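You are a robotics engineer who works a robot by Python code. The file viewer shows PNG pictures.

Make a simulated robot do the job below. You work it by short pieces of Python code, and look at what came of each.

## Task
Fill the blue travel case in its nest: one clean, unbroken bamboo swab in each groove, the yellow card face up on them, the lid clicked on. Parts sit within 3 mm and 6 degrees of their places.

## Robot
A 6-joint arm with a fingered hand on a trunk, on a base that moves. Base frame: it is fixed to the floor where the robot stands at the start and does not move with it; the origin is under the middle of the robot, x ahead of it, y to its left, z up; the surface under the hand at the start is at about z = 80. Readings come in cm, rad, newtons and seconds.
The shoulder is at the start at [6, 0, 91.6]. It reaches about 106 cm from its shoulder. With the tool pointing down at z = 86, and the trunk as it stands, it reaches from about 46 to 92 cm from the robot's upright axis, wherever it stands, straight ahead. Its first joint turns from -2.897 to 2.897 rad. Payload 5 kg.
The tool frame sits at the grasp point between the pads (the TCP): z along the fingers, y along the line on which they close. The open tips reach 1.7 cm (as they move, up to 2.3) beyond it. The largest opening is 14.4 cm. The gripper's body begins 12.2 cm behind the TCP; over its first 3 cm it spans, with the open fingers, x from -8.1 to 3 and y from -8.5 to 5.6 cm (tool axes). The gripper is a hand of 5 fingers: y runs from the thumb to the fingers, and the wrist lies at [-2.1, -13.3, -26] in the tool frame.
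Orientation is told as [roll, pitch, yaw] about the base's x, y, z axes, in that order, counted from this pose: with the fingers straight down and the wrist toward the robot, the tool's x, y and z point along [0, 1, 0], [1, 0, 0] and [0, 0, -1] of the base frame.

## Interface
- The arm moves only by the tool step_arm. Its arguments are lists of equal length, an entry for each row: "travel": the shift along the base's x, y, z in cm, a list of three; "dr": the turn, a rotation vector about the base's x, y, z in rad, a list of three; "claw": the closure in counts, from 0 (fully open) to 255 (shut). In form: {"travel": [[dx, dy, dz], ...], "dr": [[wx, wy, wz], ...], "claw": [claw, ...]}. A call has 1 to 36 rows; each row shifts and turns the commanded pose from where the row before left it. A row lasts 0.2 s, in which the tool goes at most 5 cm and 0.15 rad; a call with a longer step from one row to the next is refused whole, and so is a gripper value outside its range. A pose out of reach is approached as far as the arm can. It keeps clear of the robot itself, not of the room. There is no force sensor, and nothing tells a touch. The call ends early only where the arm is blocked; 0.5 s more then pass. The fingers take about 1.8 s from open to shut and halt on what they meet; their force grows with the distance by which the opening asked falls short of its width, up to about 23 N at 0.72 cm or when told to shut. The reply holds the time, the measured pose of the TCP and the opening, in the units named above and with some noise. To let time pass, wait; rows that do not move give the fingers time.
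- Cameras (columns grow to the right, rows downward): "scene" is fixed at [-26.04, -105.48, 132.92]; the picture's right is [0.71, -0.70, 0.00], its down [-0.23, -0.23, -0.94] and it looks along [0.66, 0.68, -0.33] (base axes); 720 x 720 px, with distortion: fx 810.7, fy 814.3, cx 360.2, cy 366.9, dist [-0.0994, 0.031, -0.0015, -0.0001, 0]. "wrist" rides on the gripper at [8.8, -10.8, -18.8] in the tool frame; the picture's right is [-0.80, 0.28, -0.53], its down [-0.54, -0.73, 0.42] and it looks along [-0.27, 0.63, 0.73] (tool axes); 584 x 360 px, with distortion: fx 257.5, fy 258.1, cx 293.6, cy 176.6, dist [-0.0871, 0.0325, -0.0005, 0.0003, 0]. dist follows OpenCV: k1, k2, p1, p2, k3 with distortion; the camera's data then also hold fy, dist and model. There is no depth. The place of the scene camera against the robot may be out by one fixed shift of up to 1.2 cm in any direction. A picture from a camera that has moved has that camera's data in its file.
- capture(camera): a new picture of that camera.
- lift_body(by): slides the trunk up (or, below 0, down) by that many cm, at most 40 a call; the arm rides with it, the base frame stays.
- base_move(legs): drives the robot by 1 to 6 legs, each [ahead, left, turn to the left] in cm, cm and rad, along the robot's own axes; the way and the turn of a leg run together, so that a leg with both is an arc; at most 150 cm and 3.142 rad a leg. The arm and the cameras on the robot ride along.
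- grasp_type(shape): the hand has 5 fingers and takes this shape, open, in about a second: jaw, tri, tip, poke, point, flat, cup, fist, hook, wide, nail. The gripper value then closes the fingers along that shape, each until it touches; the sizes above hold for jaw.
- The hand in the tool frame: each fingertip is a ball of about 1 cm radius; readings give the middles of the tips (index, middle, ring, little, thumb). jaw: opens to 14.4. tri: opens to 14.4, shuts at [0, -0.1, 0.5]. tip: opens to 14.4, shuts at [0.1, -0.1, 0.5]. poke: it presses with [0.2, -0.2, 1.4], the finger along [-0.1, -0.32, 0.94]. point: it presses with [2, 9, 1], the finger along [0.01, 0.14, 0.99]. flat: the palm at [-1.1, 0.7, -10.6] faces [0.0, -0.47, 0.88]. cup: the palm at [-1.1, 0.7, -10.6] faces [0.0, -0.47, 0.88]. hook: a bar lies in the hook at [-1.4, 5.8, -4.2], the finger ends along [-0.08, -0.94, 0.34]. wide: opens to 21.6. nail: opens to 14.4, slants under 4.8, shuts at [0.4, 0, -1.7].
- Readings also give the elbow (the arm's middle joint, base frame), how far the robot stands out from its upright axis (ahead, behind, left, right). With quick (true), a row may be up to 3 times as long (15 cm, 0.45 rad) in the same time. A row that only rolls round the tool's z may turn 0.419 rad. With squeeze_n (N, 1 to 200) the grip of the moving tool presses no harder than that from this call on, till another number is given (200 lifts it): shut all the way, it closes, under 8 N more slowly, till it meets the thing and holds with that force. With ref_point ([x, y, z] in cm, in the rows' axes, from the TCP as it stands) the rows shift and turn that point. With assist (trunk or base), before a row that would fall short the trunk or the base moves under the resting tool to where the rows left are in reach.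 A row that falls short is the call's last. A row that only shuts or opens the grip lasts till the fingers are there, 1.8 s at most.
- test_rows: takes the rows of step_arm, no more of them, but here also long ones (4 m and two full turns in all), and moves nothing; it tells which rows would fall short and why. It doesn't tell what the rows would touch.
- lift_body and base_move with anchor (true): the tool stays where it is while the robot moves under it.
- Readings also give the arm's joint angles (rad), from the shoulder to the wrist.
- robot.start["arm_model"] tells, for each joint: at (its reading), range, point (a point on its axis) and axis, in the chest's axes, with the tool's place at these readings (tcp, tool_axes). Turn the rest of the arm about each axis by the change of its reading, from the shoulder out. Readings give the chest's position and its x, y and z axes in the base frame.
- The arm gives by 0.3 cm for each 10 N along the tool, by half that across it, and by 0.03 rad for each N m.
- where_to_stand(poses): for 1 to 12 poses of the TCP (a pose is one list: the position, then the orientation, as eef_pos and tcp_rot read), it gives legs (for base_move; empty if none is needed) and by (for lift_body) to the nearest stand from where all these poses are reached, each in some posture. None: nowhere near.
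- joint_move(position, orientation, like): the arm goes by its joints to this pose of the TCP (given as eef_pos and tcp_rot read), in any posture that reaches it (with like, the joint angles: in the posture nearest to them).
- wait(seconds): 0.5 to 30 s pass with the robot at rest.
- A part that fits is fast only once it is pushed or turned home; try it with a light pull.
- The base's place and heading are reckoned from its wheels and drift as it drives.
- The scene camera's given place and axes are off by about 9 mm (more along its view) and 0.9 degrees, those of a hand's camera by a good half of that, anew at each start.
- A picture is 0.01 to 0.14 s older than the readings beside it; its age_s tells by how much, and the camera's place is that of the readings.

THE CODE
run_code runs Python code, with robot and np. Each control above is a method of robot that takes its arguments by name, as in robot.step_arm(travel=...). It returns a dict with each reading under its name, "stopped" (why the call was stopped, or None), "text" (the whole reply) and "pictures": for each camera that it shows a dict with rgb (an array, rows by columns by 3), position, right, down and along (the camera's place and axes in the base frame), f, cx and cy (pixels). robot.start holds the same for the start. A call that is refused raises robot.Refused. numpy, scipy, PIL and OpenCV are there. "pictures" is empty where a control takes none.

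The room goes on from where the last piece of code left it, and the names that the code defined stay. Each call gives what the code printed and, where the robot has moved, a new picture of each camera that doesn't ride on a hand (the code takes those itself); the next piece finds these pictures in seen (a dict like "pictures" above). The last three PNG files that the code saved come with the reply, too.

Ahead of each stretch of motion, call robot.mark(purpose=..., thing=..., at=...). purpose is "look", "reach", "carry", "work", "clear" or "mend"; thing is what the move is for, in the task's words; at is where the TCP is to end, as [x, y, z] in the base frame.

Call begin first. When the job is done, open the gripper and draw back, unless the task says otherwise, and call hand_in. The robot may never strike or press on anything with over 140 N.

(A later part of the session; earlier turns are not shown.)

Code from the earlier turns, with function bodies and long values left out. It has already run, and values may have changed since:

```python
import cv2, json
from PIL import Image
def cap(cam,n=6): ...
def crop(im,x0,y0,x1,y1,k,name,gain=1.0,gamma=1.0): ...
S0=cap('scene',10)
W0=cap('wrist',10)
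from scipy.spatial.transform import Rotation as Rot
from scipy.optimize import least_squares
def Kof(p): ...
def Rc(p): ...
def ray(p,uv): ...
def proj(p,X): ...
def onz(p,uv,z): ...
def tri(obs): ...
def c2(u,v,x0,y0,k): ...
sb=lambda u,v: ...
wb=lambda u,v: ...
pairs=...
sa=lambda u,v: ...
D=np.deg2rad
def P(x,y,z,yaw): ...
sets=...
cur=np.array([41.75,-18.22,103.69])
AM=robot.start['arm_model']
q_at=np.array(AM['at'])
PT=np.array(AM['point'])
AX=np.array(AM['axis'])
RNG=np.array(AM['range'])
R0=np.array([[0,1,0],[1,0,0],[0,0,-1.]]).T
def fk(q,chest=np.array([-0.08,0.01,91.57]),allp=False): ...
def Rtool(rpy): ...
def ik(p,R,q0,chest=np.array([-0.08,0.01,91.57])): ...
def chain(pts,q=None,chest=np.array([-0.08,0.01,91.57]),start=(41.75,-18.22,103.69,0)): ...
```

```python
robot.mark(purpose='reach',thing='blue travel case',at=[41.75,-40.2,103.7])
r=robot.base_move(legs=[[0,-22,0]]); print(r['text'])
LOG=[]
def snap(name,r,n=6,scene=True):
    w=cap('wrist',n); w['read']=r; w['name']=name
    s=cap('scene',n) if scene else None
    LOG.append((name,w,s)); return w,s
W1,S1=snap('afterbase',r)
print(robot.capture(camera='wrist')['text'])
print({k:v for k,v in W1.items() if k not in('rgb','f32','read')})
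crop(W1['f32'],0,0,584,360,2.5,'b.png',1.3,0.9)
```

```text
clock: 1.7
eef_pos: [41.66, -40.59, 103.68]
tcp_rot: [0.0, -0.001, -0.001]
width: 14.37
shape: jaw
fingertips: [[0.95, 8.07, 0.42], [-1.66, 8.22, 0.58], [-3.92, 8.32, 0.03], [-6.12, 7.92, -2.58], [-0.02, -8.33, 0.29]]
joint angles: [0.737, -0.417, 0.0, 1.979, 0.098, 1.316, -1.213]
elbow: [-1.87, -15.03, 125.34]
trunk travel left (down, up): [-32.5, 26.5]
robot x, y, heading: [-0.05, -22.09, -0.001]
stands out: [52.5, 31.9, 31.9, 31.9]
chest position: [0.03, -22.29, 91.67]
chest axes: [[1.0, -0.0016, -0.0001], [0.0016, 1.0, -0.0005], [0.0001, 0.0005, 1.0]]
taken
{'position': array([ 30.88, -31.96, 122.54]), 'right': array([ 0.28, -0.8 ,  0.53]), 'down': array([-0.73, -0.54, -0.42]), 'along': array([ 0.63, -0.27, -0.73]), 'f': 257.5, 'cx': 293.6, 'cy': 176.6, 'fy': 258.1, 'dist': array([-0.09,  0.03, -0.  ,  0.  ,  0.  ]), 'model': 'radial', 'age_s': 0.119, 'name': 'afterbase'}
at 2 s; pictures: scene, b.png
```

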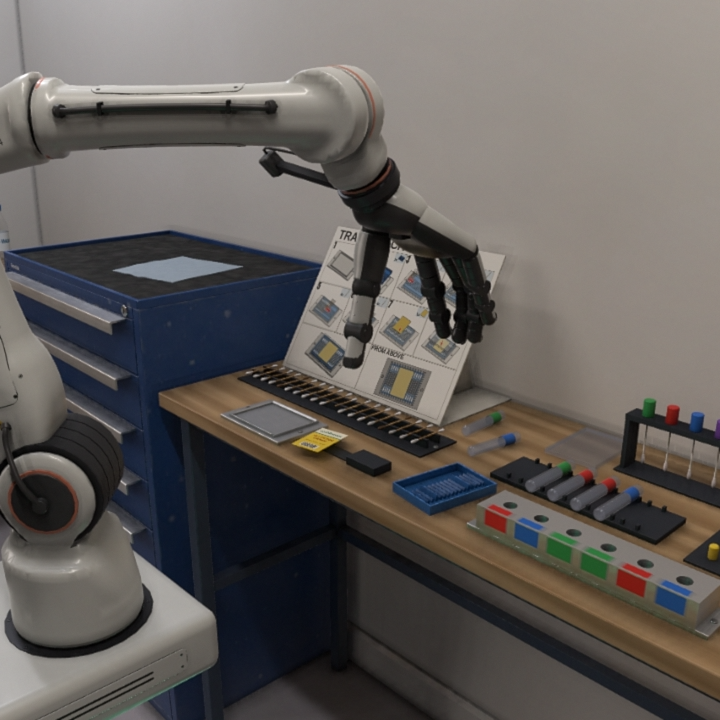

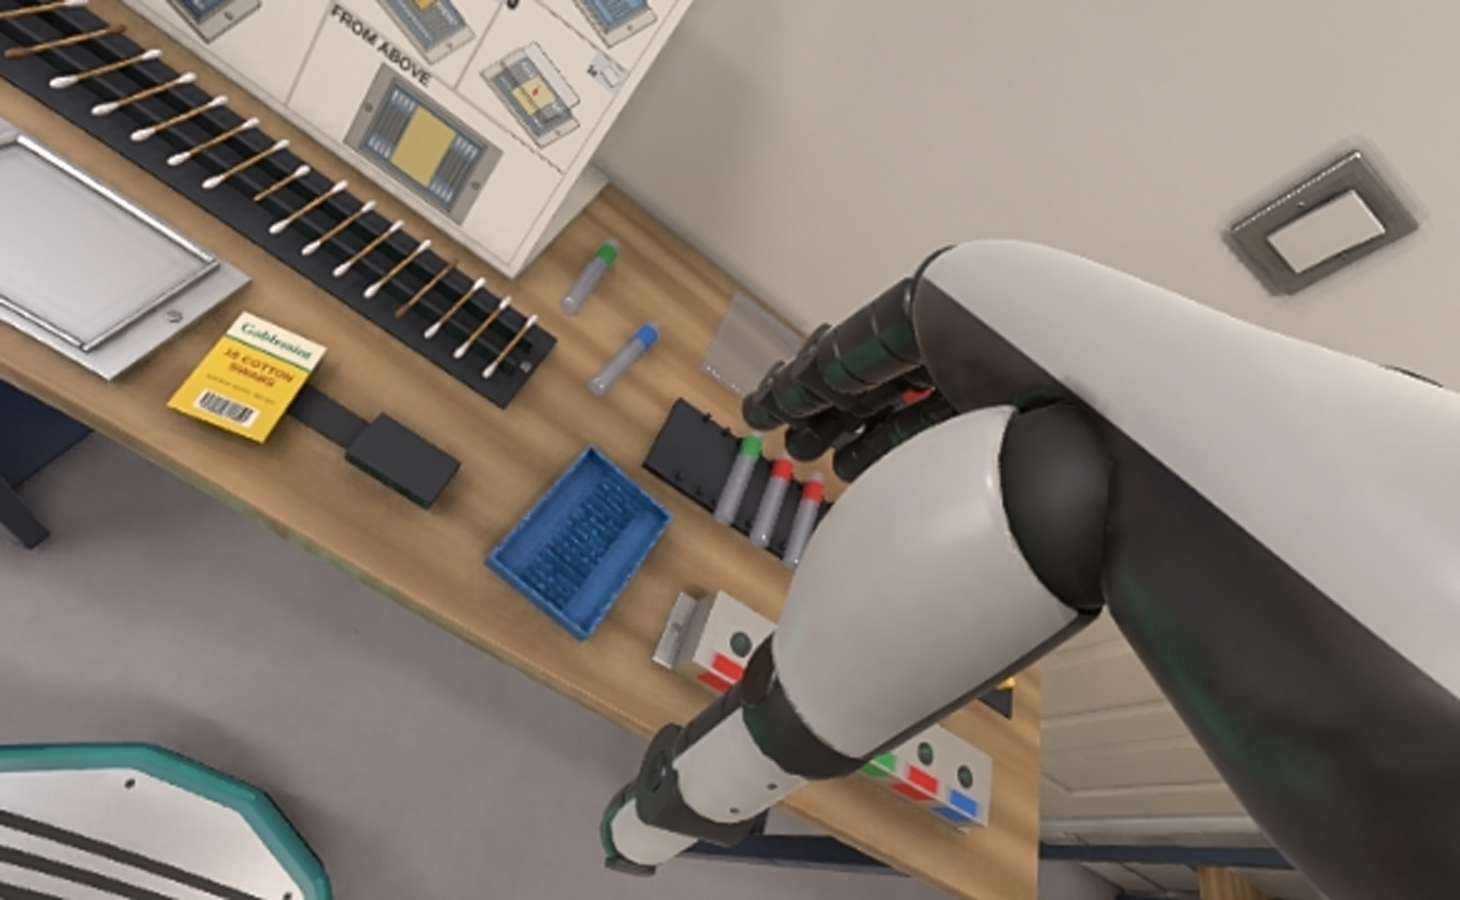

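```python
crop(W1['f32'],180,150,300,270,10,'a.png',1.5,0.9)
crop(W1['f32'],0,20,230,210,6,'b.png',1.3,0.9)
crop(S1['f32'],385,455,505,525,11,'c.png',1.5,0.9)
ps=[robot.capture(camera='wrist')['pictures']['wrist'] for i in range(5)]
for p in ps: print(repr(p['position']),np.array2string(p['right'],precision=4),np.array2string(p['along'],precision=4))
```

```text
array([ 30.88, -31.96, 122.54]) [ 0.2811 -0.7985  0.5323] [ 0.6262 -0.2677 -0.7323]
array([ 30.88, -31.96, 122.54]) [ 0.2811 -0.7985  0.5323] [ 0.6262 -0.2677 -0.7323]
array([ 30.88, -31.96, 122.54]) [ 0.2811 -0.7985  0.5323] [ 0.6262 -0.2677 -0.7323]
array([ 30.88, -31.96, 122.54]) [ 0.2811 -0.7985  0.5323] [ 0.6262 -0.2677 -0.7323]
array([ 30.88, -31.96, 122.54]) [ 0.2811 -0.7985  0.5323] [ 0.6262 -0.2677 -0.7323]
at 2 s; pictures: a.png, b.png, c.png
```

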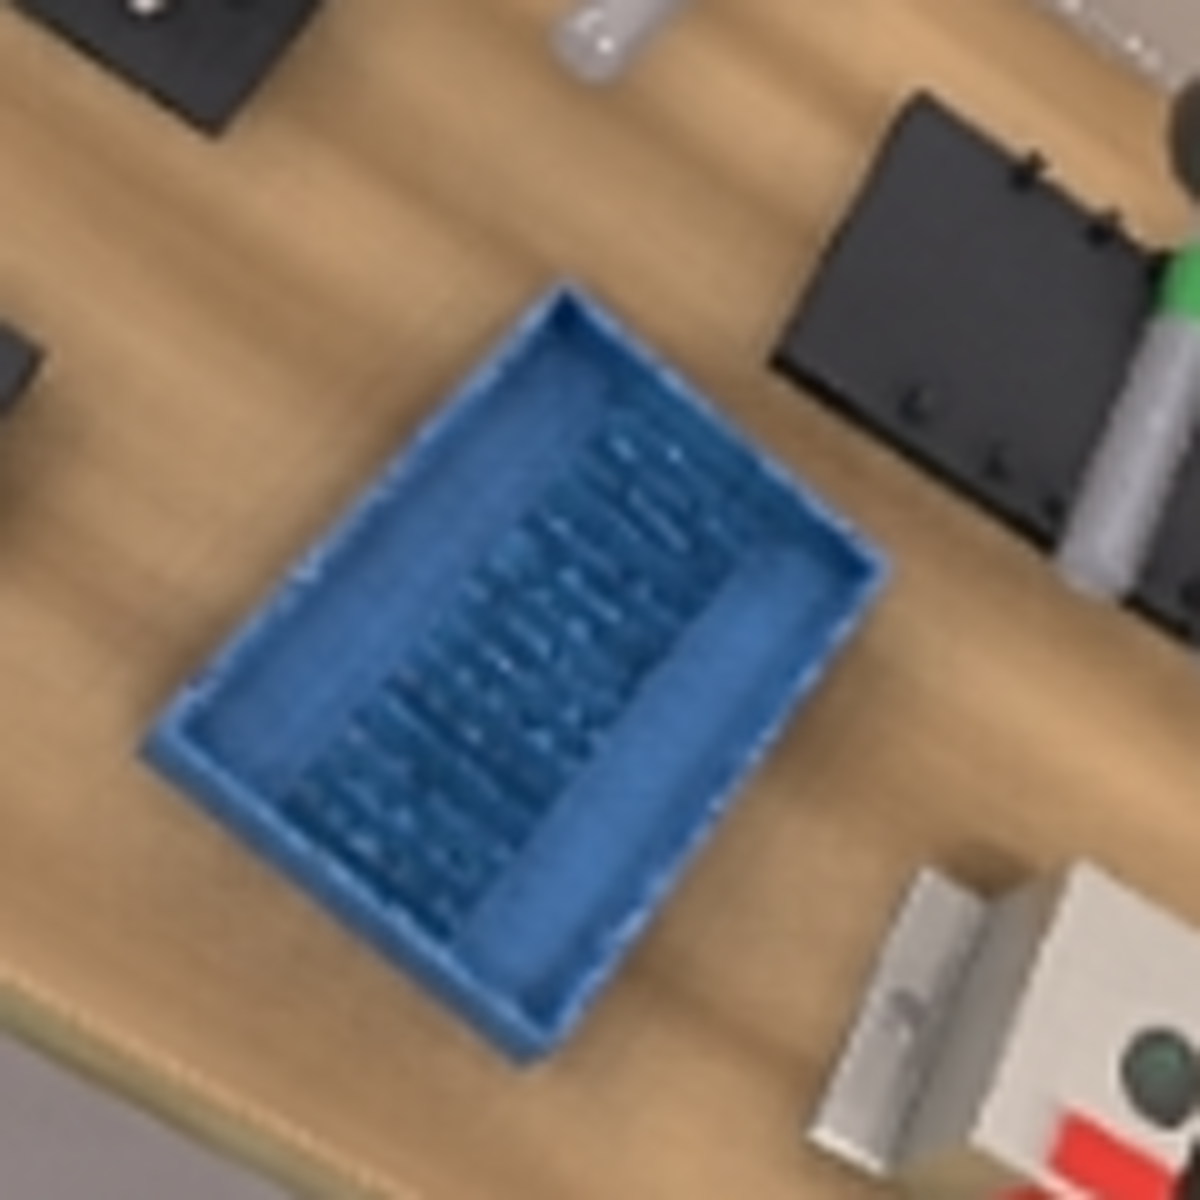

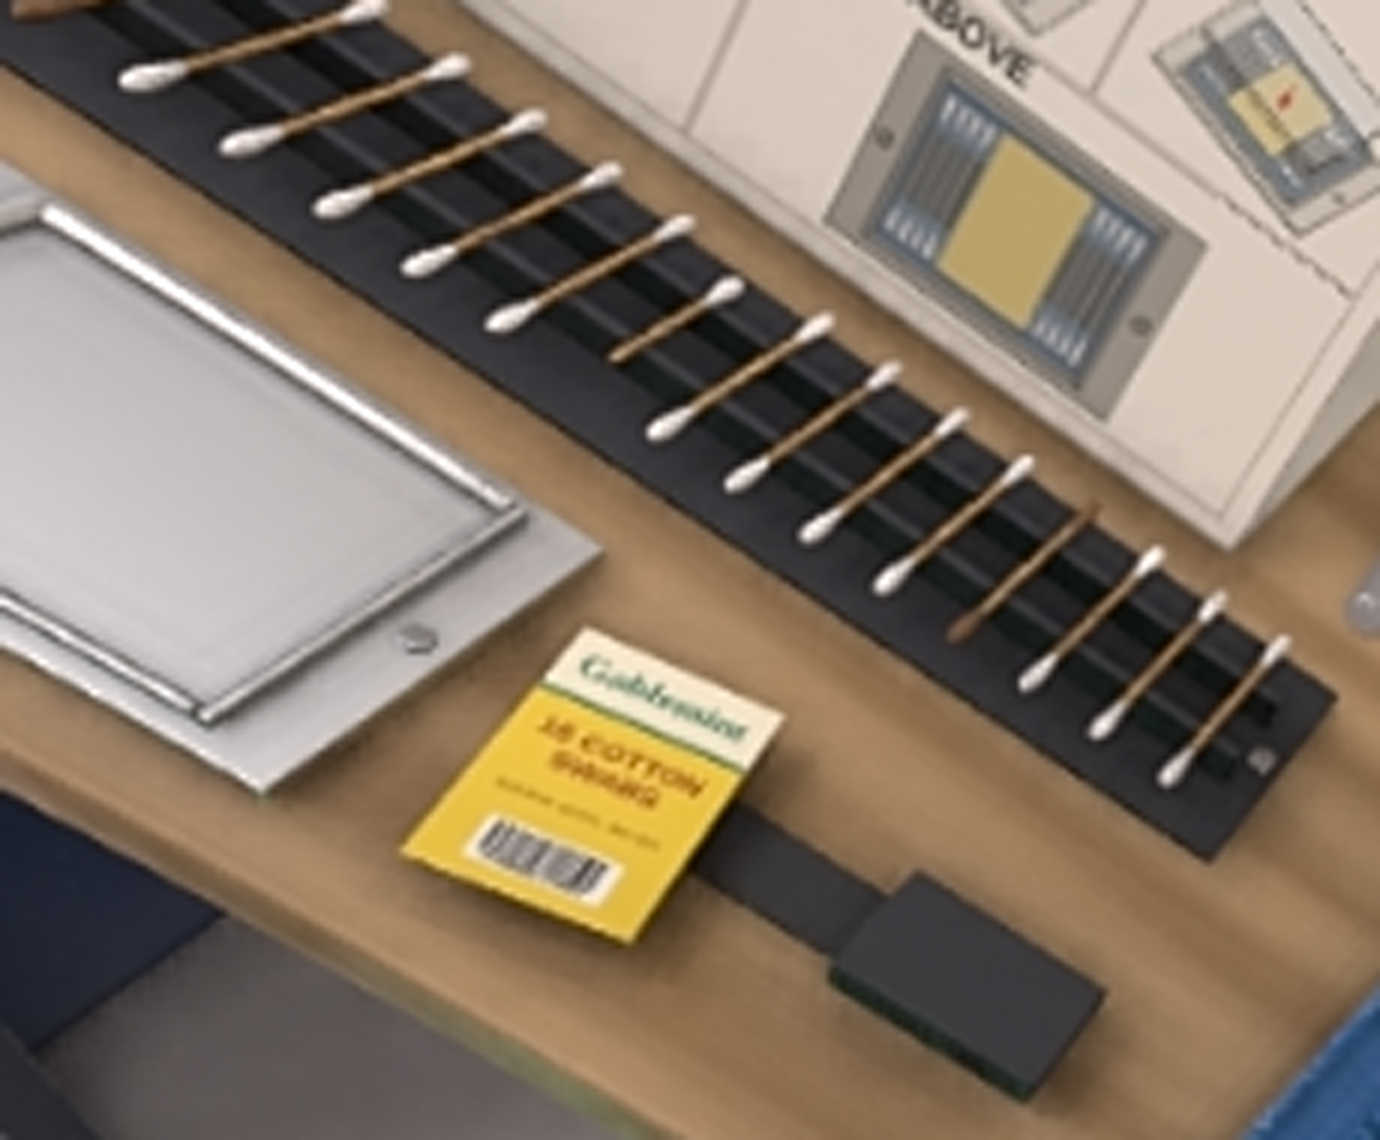

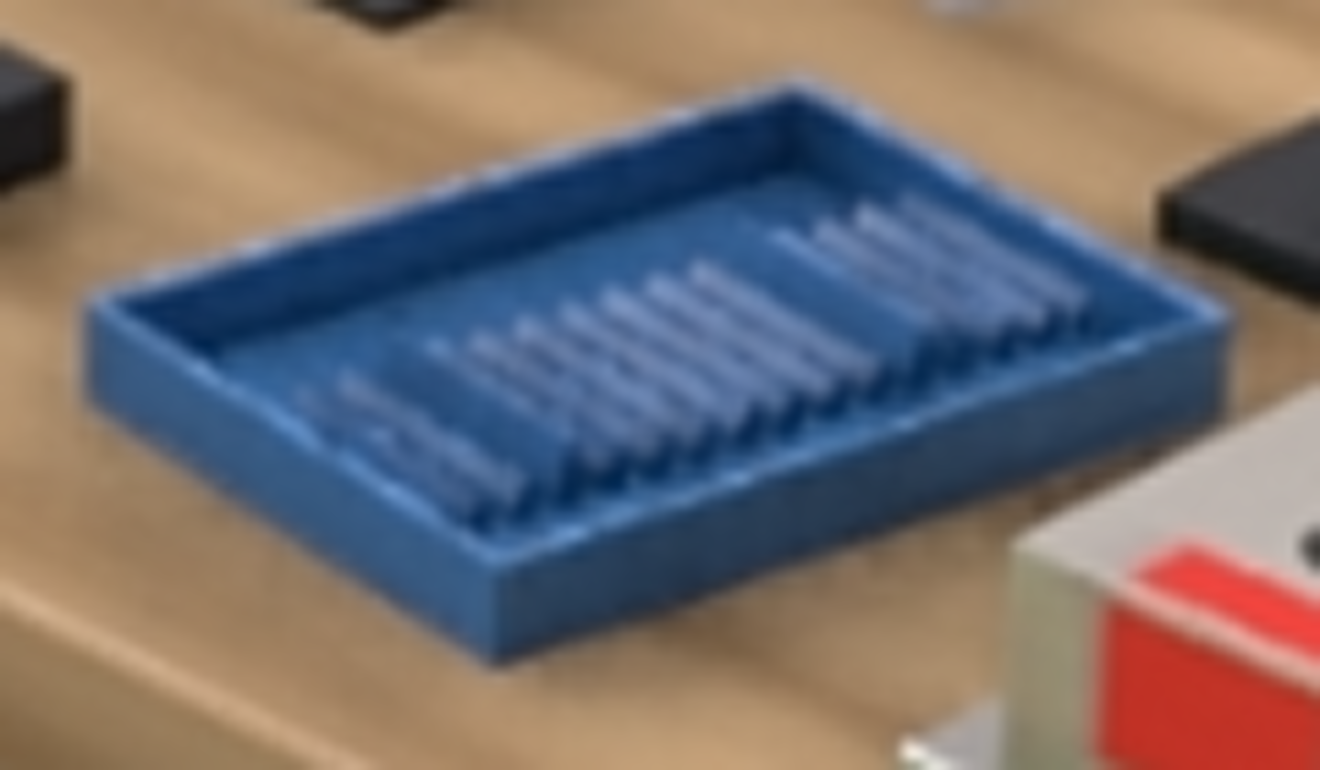

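```python
W0['read']=robot.start
OBS={}  # view -> {feature: uv}
VIEWS={'S':S0,'W0':W0,'W1':W1}
OBS['S']={k:v[0] for k,v in pairs.items() if not k.startswith('s1')}
OBS['W0']={k:v[1] for k,v in pairs.items() if not k.startswith('s1')}
w1b=lambda u,v:c2(u,v,0,20,6); w1a=lambda u,v:c2(u,v,180,150,10); s1c=lambda u,v:c2(u,v,385,455,11)
OBS['W1']={'nestFR':w1b(262,792),'nestBR':w1b(604,550),'cardFL':w1b(399,853),'cardFR':w1b(632,945),'cardBR':w1b(786,712),'cardBL':w1b(583,627),
 'rackFR':w1b(1212,862),'rackBR':w1b(1338,697),'boardR':w1b(1230,549),
 'caseA':w1a(160,722),'caseB':w1a(565,280),'caseC':w1a(893,570),'caseD':w1a(548,1050),'caseAb':w1a(137,755),'caseDb':w1a(525,1070),'trFL':w1a(772,352),'trBL':w1a(920,88),'scrR':w1b(415,638),'rscrR':w1b(1262,760)}
OBS['S'].update({'caseA':s1c(85,305),'caseB':s1c(797,76),'caseC':s1c(1235,314),'caseD':s1c(497,566),'caseAb':s1c(87,403),'caseDb':s1c(497,665),'trFL':s1c(1158,203),'trBL':sa(715,283),'scrR':sb(404,410),'scrL':sb(172,300),'rscrR':sa(280,235)})
OBS['W0'].update({'scrR':wb(682,818),'scrL':wb(291,570),'rscrR':wb(1203,830)})
def blob(p,uv,rad=5,frac=0.5):
    im=p['f32']; wv=im[...,2]*0.7+im[...,1]*0.3
    u,v=uv
    for it in range(3):
        x0,y0=int(round(u))-rad-1,int(round(v))-rad-1
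        if x0<0 or y0<0 or x0+2*rad+3>im.shape[1] or y0+2*rad+3>im.shape[0]: return None
        a=wv[y0:y0+2*rad+3,x0:x0+2*rad+3]; a=cv2.resize(a,None,fx=4,fy=4,interpolation=cv2.INTER_CUBIC)
        yy,xx=np.mgrid[:a.shape[0],:a.shape[1]]; xx=(xx+.5)/4-.5+x0; yy=(yy+.5)/4-.5+y0
        near=np.hypot(xx-u,yy-v)<rad*0.6
        mx=a[near].max(); th=max(mx*0.62,95)
        if mx<115: return None
        n,lab=cv2.connectedComponents((a>th).astype(np.uint8))
        i=np.argmax(np.where(near,a,0)); m=lab==lab.flat[i]
        u,v=xx[m].mean(),yy[m].mean()
    return np.array([u,v])
f1=np.array([62.09,17.32,79.51]);f19=np.array([60.45,-28.18,79.98]);b1=np.array([68.74,17.39,79.24]);b19=np.array([66.95,-28.35,79.9])
def hinit(p,ends):
    out={}
    for side,(a,b) in ends.items():
        A=onz(p,a,80)[0];B=onz(p,b,80)[0]
        for i in range(19): out['s%d%s'%(i+1,side)]=proj(p,A+(B-A)*i/18)[0]
    return out
bad={'s5f','s5b','s16f','s16b','s11f'}
for nm,j in (('S',0),('W0',1)):
    g=hinit(VIEWS[nm],{'f':(pairs['s1f'][j],pairs['s19f'][j]),'b':(pairs['s1b'][j],pairs['s19b'][j])})
    for k,uv in g.items():
        if k in bad: continue
        b=blob(VIEWS[nm],uv,5)
        if b is not None and np.linalg.norm(b-uv)<3.5: OBS[nm][k]=b
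fr={6:(150,75),7:(248,142),8:(342,203),9:(428,262),10:(511,316),12:(670,425),13:(746,476),14:(820,526),15:(893,577),17:(1038,674),18:(1105,722),19:(1175,770)}
bk={7:(448,68),8:(525,122),9:(602,176),10:(675,228),11:(725,291),12:(817,326),13:(885,376),14:(954,422),15:(1020,470),17:(1152,560),18:(1213,604),19:(1275,650)}
for d,sd in((fr,'f'),(bk,'b')):
    for i,uv in d.items():
        b=blob(W1,w1b(*uv),6)
        if b is not None: OBS['W1']['s%d%s'%(i,sd)]=b
print({k:len(v) for k,v in OBS.items()})
CAMP=np.array([8.8,-10.8,-18.8])
def adj(name,p,he,sc,dv=None):
    q=dict(p)
    R=Rc(p); t=np.array(p['position'],float)
    if name.startswith('S'):
        R=R@Rot.from_rotvec(sc[3:]).as_matrix(); t=t+sc[:3]
    else:
        t=t+R@he[:3]; R=R@Rot.from_rotvec(he[3:]).as_matrix()
        if dv is not None:
            c=np.array(p['read']['eef_pos']); dR=Rot.from_rotvec(dv[3:]).as_matrix()
            t=c+dR@(t-c)+dv[:3]; R=dR@R
    q['position']=t;q['right'],q['down'],q['along']=R.T
    return q
def bundle(extra=None,verbose=True):
    global HE,SC,DV,X3
    feats=sorted({k for v in OBS.values() for k in v if sum(k in o for o in OBS.values())>=2})
    wn=[n for n in OBS if n!='S']
    X0=np.array([tri([(VIEWS[n],OBS[n][k]) for n in OBS if k in OBS[n]])[0] for k in feats])
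    fi={k:i for i,k in enumerate(feats)}
    pre={n:([fi[k] for k in OBS[n] if k in fi],np.array([OBS[n][k] for k in OBS[n] if k in fi])) for n in OBS}
    nv=len(wn)
    def f(x):
        he,sc=x[:6],x[6:12]; dv=x[12:12+6*nv].reshape(-1,6); X=x[12+6*nv:].reshape(-1,3)
        r=[he[:3]/0.35,he[3:]/0.006,sc[:3]/1.0,sc[3:]/0.01]
        for i,n in enumerate(wn):
            sg=np.array([.3,.3,.05,.002,.002,.005]) if n=='W0' else np.array([.04,.04,.04,.002,.002,.002])
            r.append(dv[i]/sg)
        for n in OBS:
            q=adj(n,VIEWS[n],he,sc,dv[wn.index(n)] if n!='S' else None)
            if len(pre[n][0]): r.append(((proj(q,X[pre[n][0]])-pre[n][1])/0.35).ravel())
        if extra: r.append(extra(he,sc,dict(zip(wn,dv)),{k:X[i] for k,i in fi.items()}))
        return np.concatenate(r)
    x0=np.r_[np.zeros(12+6*nv),X0.ravel()]
    r=least_squares(f,x0,loss='soft_l1',x_scale='jac',max_nfev=40)
    x=r.x; HE,SC=x[:6],x[6:12]; DV=dict(zip(wn,x[12+0:12+6*nv].reshape(-1,6))); X3=dict(zip(feats,x[12+6*nv:].reshape(-1,3)))
    cov=np.linalg.inv(r.jac.T@r.jac); sd=np.sqrt(np.diag(cov))
    if verbose:
        print('HE',HE[:3],np.rad2deg(HE[3:]),'sd',sd[:3],np.rad2deg(sd[3:6])); print('SC',SC[:3],np.rad2deg(SC[3:]))
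        for n in OBS:
            q=V(n); e=np.array([proj(q,X3[k])[0]-uv for k,uv in OBS[n].items() if k in X3])
            print(n,len(e),'rms',round(float(np.sqrt((e**2).mean())),2),(DV[n][:3],np.rad2deg(DV[n][3:])) if n!='S' else '')
        print('pt sd',np.median(sd[12+6*nv:].reshape(-1,3),0))
def V(n): return adj(n,VIEWS[n],HE,SC,DV.get(n))
bundle()
for k,v in X3.items(): print(k,v)
```

```text
{'S': 55, 'W0': 47, 'W1': 43}
HE [ 0.12 -0.01  0.06] [ 0.19 -0.24  0.03] sd [0.37 0.34 0.35] [0.34 0.3  0.26]
SC [-0.77  1.78 -0.14] [ 0.01 -0.22  0.21]
S 55 rms 0.2 
W0 47 rms 0.13 (array([-0.  ,  0.12, -0.02]), array([ 0.06,  0.02, -0.13]))
W1 42 rms 0.18 (array([ 0.  , -0.  ,  0.01]), array([-0.02, -0.02,  0.04]))
pt sd [0.63 0.52 0.69]
boardL [70.57 19.4  79.14]
boardR [ 69.23 -23.72  79.3 ]
cardBL [ 52.76 -12.72  80.65]
cardBR [ 53.76 -17.89  80.57]
cardFL [ 45.16 -14.11  80.68]
cardFR [ 46.14 -19.24  80.55]
caseA [ 47.02 -34.06  80.59]
caseAb [ 46.9  -34.14  79.25]
caseB [ 58.52 -36.22  80.6 ]
caseC [ 56.97 -44.6   80.62]
caseD [ 45.39 -42.33  80.69]
caseDb [ 45.34 -42.42  79.41]
nestBR [ 55.8  -10.8   79.45]
nestFL [45.64  5.68 79.48]
nestFR [ 45.22 -10.61  79.63]
rackBR [ 66.43 -29.64  79.15]
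rackFL [59.69 19.98 78.74]
rackFR [ 58.02 -29.4   79.26]
rscrR [ 62.31 -28.82  79.34]
s10b [66.1  -5.02 80.65]
s10f [59.84 -4.85 80.72]
s12b [65.89 -9.97 80.71]
s12f [59.68 -9.77 80.76]
s13b [ 65.83 -12.39  80.68]
s13f [ 59.6  -12.22  80.73]
s14b [ 65.82 -14.85  80.67]
s14f [ 59.52 -14.71  80.78]
s15b [ 65.74 -17.33  80.7 ]
s15f [ 59.47 -17.16  80.8 ]
s17b [ 65.55 -22.25  80.74]
s17f [ 59.33 -22.07  80.81]
s18b [ 65.46 -24.7   80.75]
s18f [ 59.24 -24.54  80.81]
s19b [ 65.44 -27.16  80.75]
s19f [ 59.12 -26.99  80.84]
s1b [66.87 17.26 80.47]
s1f [60.6  17.43 80.54]
s2b [66.8  14.78 80.47]
s2f [60.5  14.97 80.55]
s3b [66.65 12.28 80.56]
s3f [60.41 12.46 80.59]
s4b [66.56  9.82 80.54]
s4f [60.29  9.97 80.62]
s6b [66.44  4.85 80.57]
s6f [60.1   5.06 80.65]
s7b [66.32  2.38 80.6 ]
s7f [60.08  2.58 80.66]
s8b [66.21 -0.09 80.64]
s8f [60.04  0.09 80.69]
s9b [66.18 -2.56 80.64]
s9f [59.93 -2.4  80.72]
scrL [50.87  4.73 79.79]
scrR [50.4  -9.96 79.86]
trBL [ 68.45 -40.98  79.67]
trFL [ 60.52 -40.74  79.55]
at 2 s; pictures: none, as the robot has not moved
```

```python
CMD={'p':np.array([41.70,-40.55,103.69]),'R':Rtool([0,0,0.0]),'c':0}
LAST={}
def brief(r):
    print('t',r.get('clock'),'pos',r.get('eef_pos'),'rot',r.get('tcp_rot'),'w',r.get('width'),'stop',r.get('stopped'),'| cmd',CMD['p'],Rot.from_matrix(CMD['R']@R0.T).as_euler('xyz').round(3).tolist())
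def send(P,Rs,Cs,**kw):
    T=[];Dr=[];p=CMD['p'];R=CMD['R']
    for pp,RR in zip(P,Rs):
        T.append([float(v) for v in (pp-p)]);Dr.append([float(v) for v in Rot.from_matrix(RR@R.T).as_rotvec()]);p=pp;R=RR
    r=robot.step_arm(travel=T,dr=Dr,claw=[int(round(c)) for c in Cs],**kw)
    CMD['p']=np.array(p);CMD['R']=R;CMD['c']=int(round(Cs[-1])); LAST['r']=r
    brief(r)
    if r.get('stopped'): print(r['text'])
    return r
def seg(p0,R0_,c0,p1,R1,c1,v=3.5,w=0.12,n=None,ease=True):
    rv=Rot.from_matrix(R1@R0_.T).as_rotvec()
    if n is None: n=max(1,int(np.ceil(max(np.linalg.norm(p1-p0)/v,np.linalg.norm(rv)/w))))
    u=np.arange(1,n+1)/n
    s=u if not ease else 0.6*u+0.4*(3*u**2-2*u**3)
    return [p0+(p1-p0)*a for a in s],[Rot.from_rotvec(rv*a).as_matrix()@R0_ for a in s],[c0+(c1-c0)*a for a in u]
def go(*wps,**kw):
    # waypoint: dict(p=,yaw= or R=,c=,v=,n=)
    P=[];Rs=[];Cs=[];p,R,c=CMD['p'],CMD['R'],CMD['c']
    for wp in wps:
        p1=np.array(wp.get('p',p),float); R1=wp['R'] if 'R' in wp else (Rtool([0,0,D(wp['yaw'])]) if 'yaw' in wp else R); c1=wp.get('c',c)
        a,b,d=seg(p,R,c,p1,R1,c1,v=wp.get('v',3.5),w=wp.get('w',0.12),n=wp.get('n'),ease=wp.get('ease',True)); P+=a;Rs+=b;Cs+=d;p,R,c=p1,R1,c1
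    return send(P,Rs,Cs,**kw)
robot.mark(purpose='reach',thing='blue travel case',at=[51.9,-39.3,87])
r=robot.grasp_type(shape='tri'); print(r['text'])
r=go(dict(p=[51.6,-39.3,87.5],yaw=-10.9,c=18,v=3))
print(r['text'])
W2,S2=snap('abovecase',r)
crop(W2['f32'],0,0,584,360,2.5,'b.png',1.3,0.9)
crop(S2['f32'],340,300,560,530,5,'c.png',1.5,0.9)
```

```text
clock: 2.6
eef_pos: [41.75, -40.69, 103.84]
tcp_rot: [-0.004, -0.001, -0.003]
width: 14.22
shape: tri
fingertips: [[1.22, 8.1, 0.54], [-1.28, 8.21, 0.66], [-3.55, -0.97, -7.47], [-5.19, -1.28, -8.17], [-0.02, -8.33, 0.29]]
joint angles: [0.735, -0.419, 0.0, 1.979, 0.098, 1.314, -1.211]
elbow: [-1.87, -15.03, 125.34]
trunk travel left (down, up): [-32.5, 26.5]
robot x, y, heading: [-0.05, -22.11, -0.001]
stands out: [52.5, 31.9, 31.9, 31.9]
chest position: [0.03, -22.34, 91.67]
chest axes: [[1.0, -0.0016, -0.0001], [0.0016, 1.0, -0.0001], [0.0001, 0.0001, 1.0]]
t 4.7 pos [51.67, -39.26, 87.6] rot [0.0, 0.005, -0.195] w 13.28 stop None | cmd [ 51.6 -39.3  87.5] [0.0, 0.0, -0.19]
clock: 4.7
eef_pos: [51.67, -39.26, 87.6]
tcp_rot: [0.0, 0.005, -0.195]
width: 13.28
shape: tri
fingertips: [[1.23, 7.75, 0.57], [-1.35, 7.65, 0.49], [-3.56, -1.01, -7.94], [-5.22, -1.17, -8.76], [0.04, -7.83, 0.43]]
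joint angles: [0.469, -0.187, 0.0, 2.185, 0.159, 0.632, -0.665]
elbow: [3.46, -21.46, 127.31]
joints allow a turn about the tool's z of: [0.0, -1.92]
trunk travel left (down, up): [-32.5, 26.5]
robot x, y, heading: [-0.05, -22.11, -0.001]
stands out: [62.2, 31.9, 31.9, 31.9]
chest position: [0.06, -22.34, 91.67]
chest axes: [[1.0, -0.0016, -0.0004], [0.0016, 1.0, 0.0], [0.0004, 0.0, 1.0]]
at 5 s; pictures: scene, b.png, c.png
```

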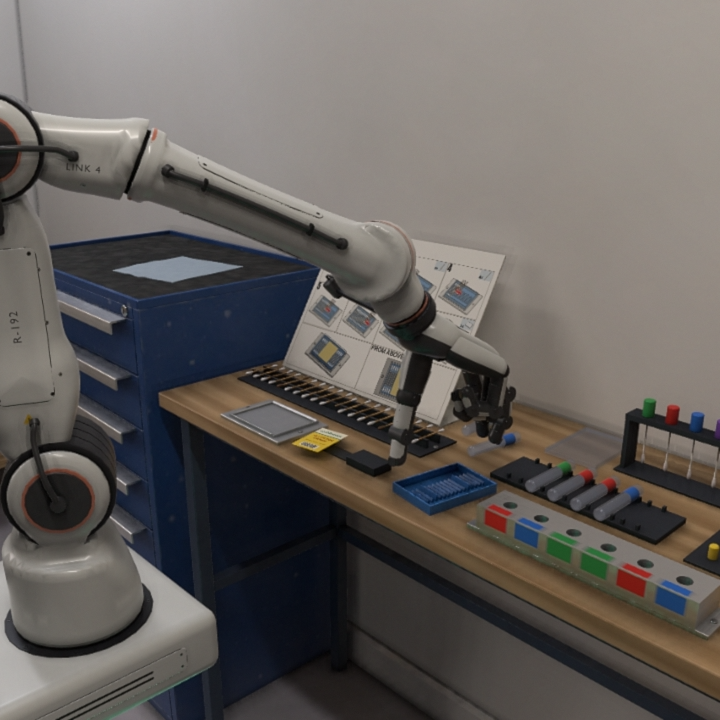

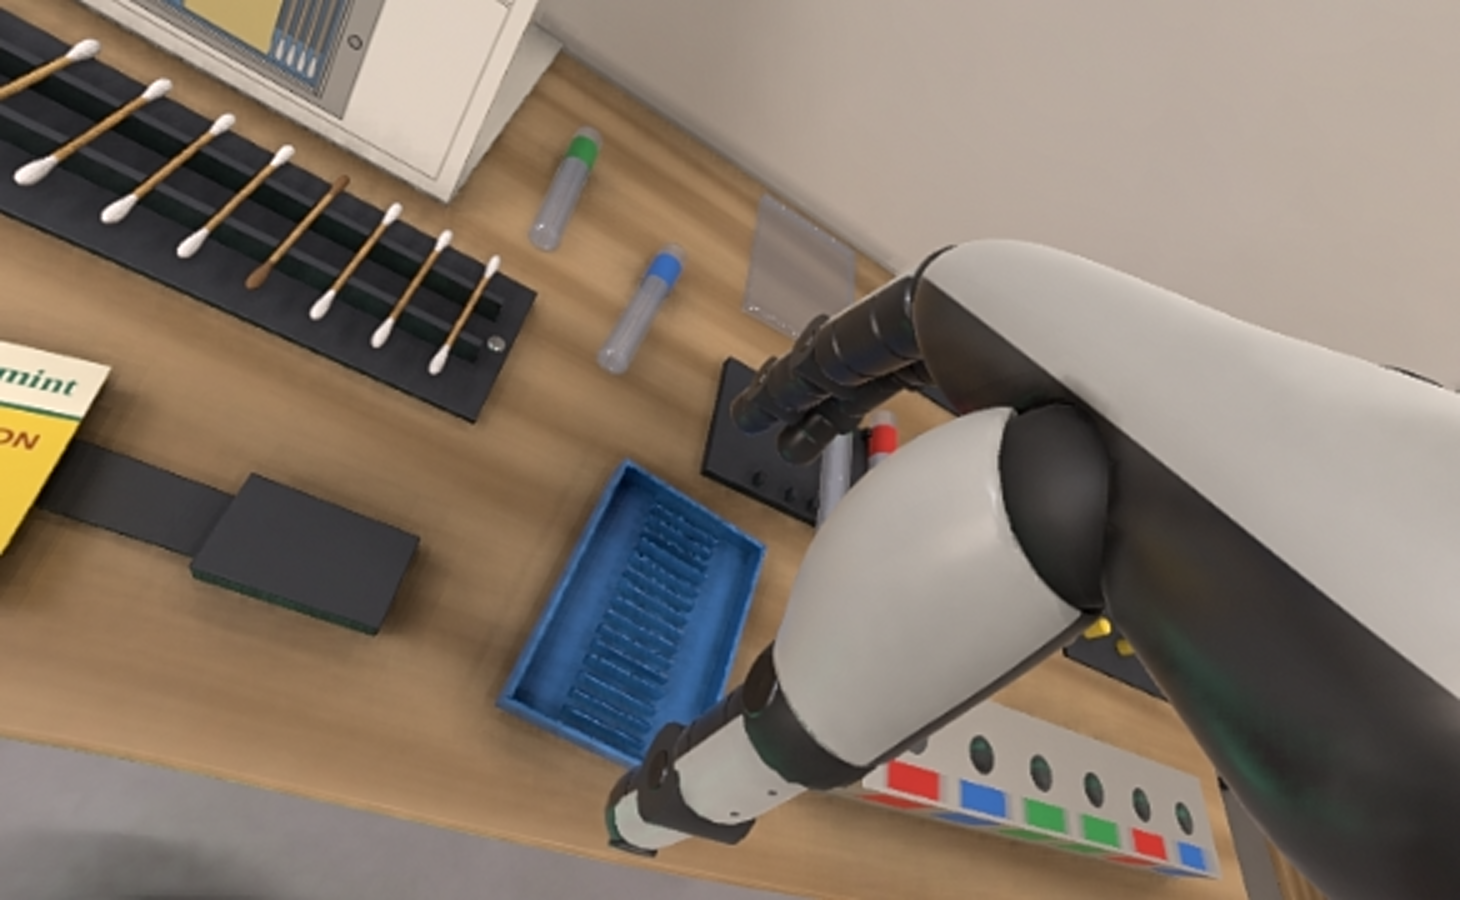

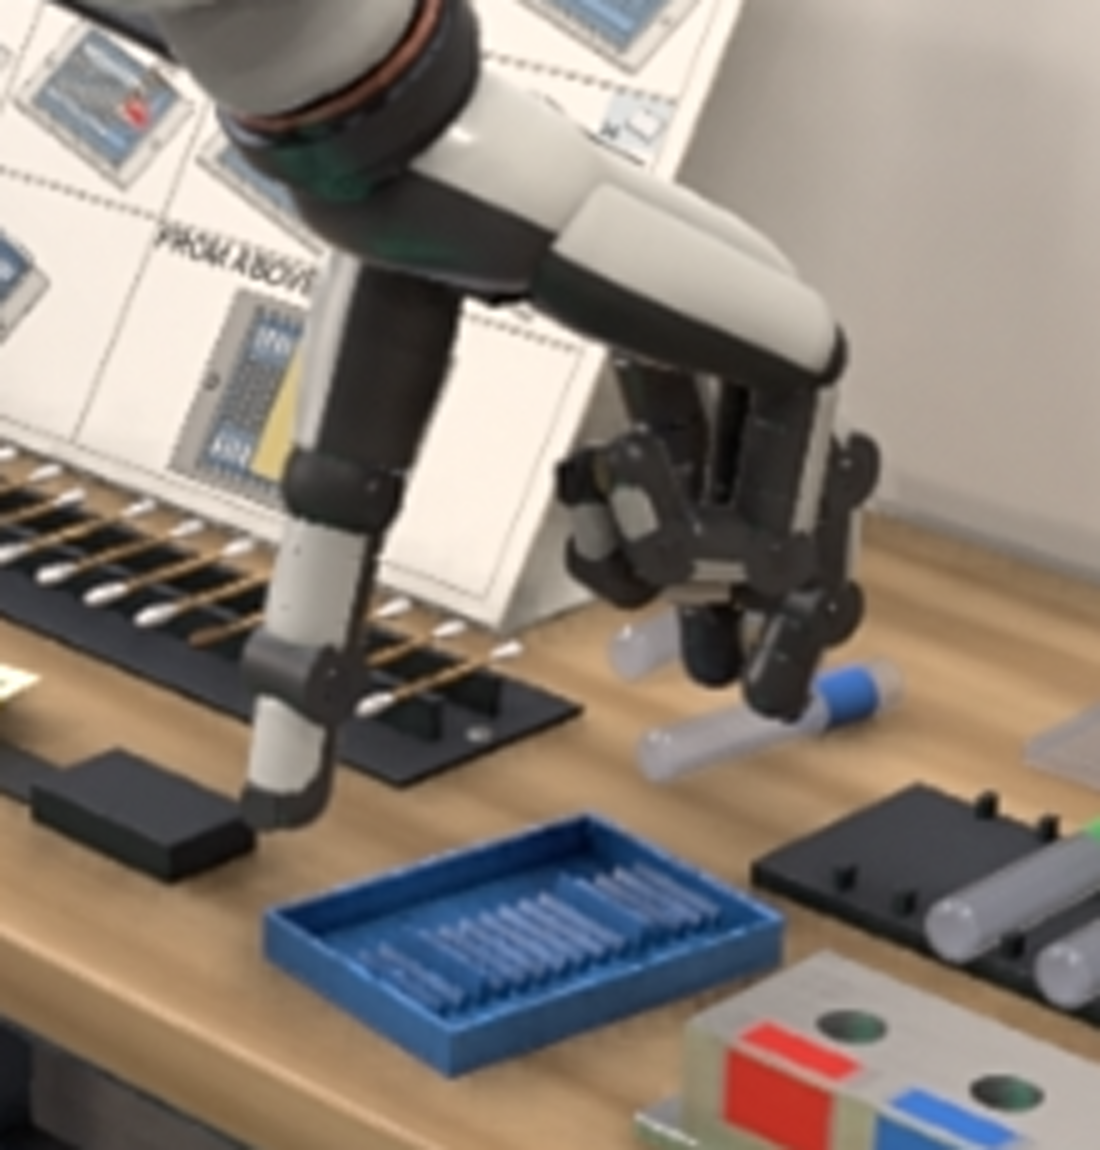

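```python
def Vp(p,name='W'): return adj(name,p,HE,SC,None)
def addview(n,p,skip=(),tol=4.0):
    VIEWS[n]=p; OBS.setdefault(n,{}); q=Vp(p)
    for k,X in X3.items():
        if k[0]=='s' and k[1].isdigit() and k not in skip and int(k[1:-1]) not in GONE:
            c=(X-q['position'])@Rc(q)
            if c[2]<5 or abs(c[0]/c[2])>1.25 or abs(c[1]/c[2])>0.8: continue
            uv=proj(q,X)[0]; rad=int(np.clip(1.0*257/c[2]*1.0,5,13))
            b=blob(p,uv,rad)
            if b is not None and np.linalg.norm(b-uv)<tol: OBS[n][k]=b
GONE=set()
def corner(p,uv,win=3):
    g=cv2.cvtColor(p['f32'].astype(np.float32),cv2.COLOR_RGB2GRAY)
    c=cv2.cornerSubPix(g,np.array([[uv]],np.float32),(win,win),(-1,-1),(3,50,1e-3))[0,0]
    return c.astype(float)
def show(p,x0,y0,x1,y1,k,name,pts=(),circ=(),lines=(),gain=1.4,gamma=0.9,labels=None):
    a=p['f32'][y0:y1,x0:x1].astype(np.float32); a=np.clip(a*gain/255,0,1)**gamma*255
    a=np.ascontiguousarray(np.clip(cv2.resize(a,None,fx=k,fy=k,interpolation=cv2.INTER_CUBIC),0,255).astype(np.uint8))
    T=lambda uv:tuple(int(round(t*16)) for t in((uv[0]-x0+.5)*k-.5,(uv[1]-y0+.5)*k-.5))
    for i,X in enumerate(pts):
        uv=proj(p,X)[0]
        if np.abs(uv).max()>2000: continue
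        cv2.circle(a,T(uv),3*16,(255,0,0),-1,cv2.LINE_AA,4)
        if labels: cv2.putText(a,labels[i],tuple(t//16+5 for t in T(uv)),0,0.5,(255,0,0),1,cv2.LINE_AA)
    for X,rr in circ:
        X=np.array(X);d=X-p['position'];d/=np.linalg.norm(d);e1=np.cross(d,[0,0,1.]);e1/=np.linalg.norm(e1);e2=np.cross(d,e1)
        th=np.linspace(0,2*np.pi,40)[:,None]; uv=proj(p,X+rr*(np.cos(th)*e1+np.sin(th)*e2))
        cv2.polylines(a,[np.array([T(u) for u in uv],np.int32)],True,(0,255,0),1,cv2.LINE_AA,4)
    for L in lines:
        L=np.array(L,float); LL=np.concatenate([np.linspace(L[i],L[i+1],8) for i in range(len(L)-1)])
        cv2.polylines(a,[np.array([T(u) for u in proj(p,LL)],np.int32)],False,(255,0,255),1,cv2.LINE_AA,4)
    Image.fromarray(a).save(name)
def tips(r): return np.array(r['eef_pos'])+np.array(r['fingertips'])@Rtool(r['tcp_rot']).T
addview('W2',W2)
w=lambda u,v:c2(u,v,0,0,2.5)
OBS['W2'].update({'rackFR':w(474,423),'rackBR':w(538,293),'boardR':w(447,203),'cardBR':w(111,367),'rscrR':w(496,344),'trBL':w(727,358)})
bundle()
tp=tips(W2['read'])
show(V('W2'),180,130,350,360,6,'a.png',pts=[X3[k] for k in X3 if k.startswith(('case','tr'))],circ=[(t,1) for t in tp[[0,1,4]]])
show(Vp(S2,'S'),370,380,530,530,8,'b.png',circ=[(t,1) for t in tp[[0,1,4]]])
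show(Vp(S1,'S'),330,280,520,380,7,'c.png',circ=[(t,1) for t in tips(W1['read'])])
```

```text
HE [ 0.19  0.13 -0.02] [0.44 0.13 0.1 ] sd [0.39 0.34 0.33] [0.26 0.19 0.26]
SC [ 0.05  3.07 -0.45] [ 0.2  -0.03 -0.04]
S 55 rms 0.21 
W0 47 rms 0.15 (array([ 0.04, -0.29, -0.01]), array([ 0.05,  0.01, -0.15]))
W1 42 rms 0.19 (array([ 0.  , -0.  ,  0.03]), array([ 0.03, -0.06,  0.03]))
W2 17 rms 0.16 (array([-0.01,  0.  , -0.02]), array([-0.07,  0.03, -0.  ]))
pt sd [0.39 0.42 0.46]
at 5 s; pictures: a.png, b.png, c.png
```

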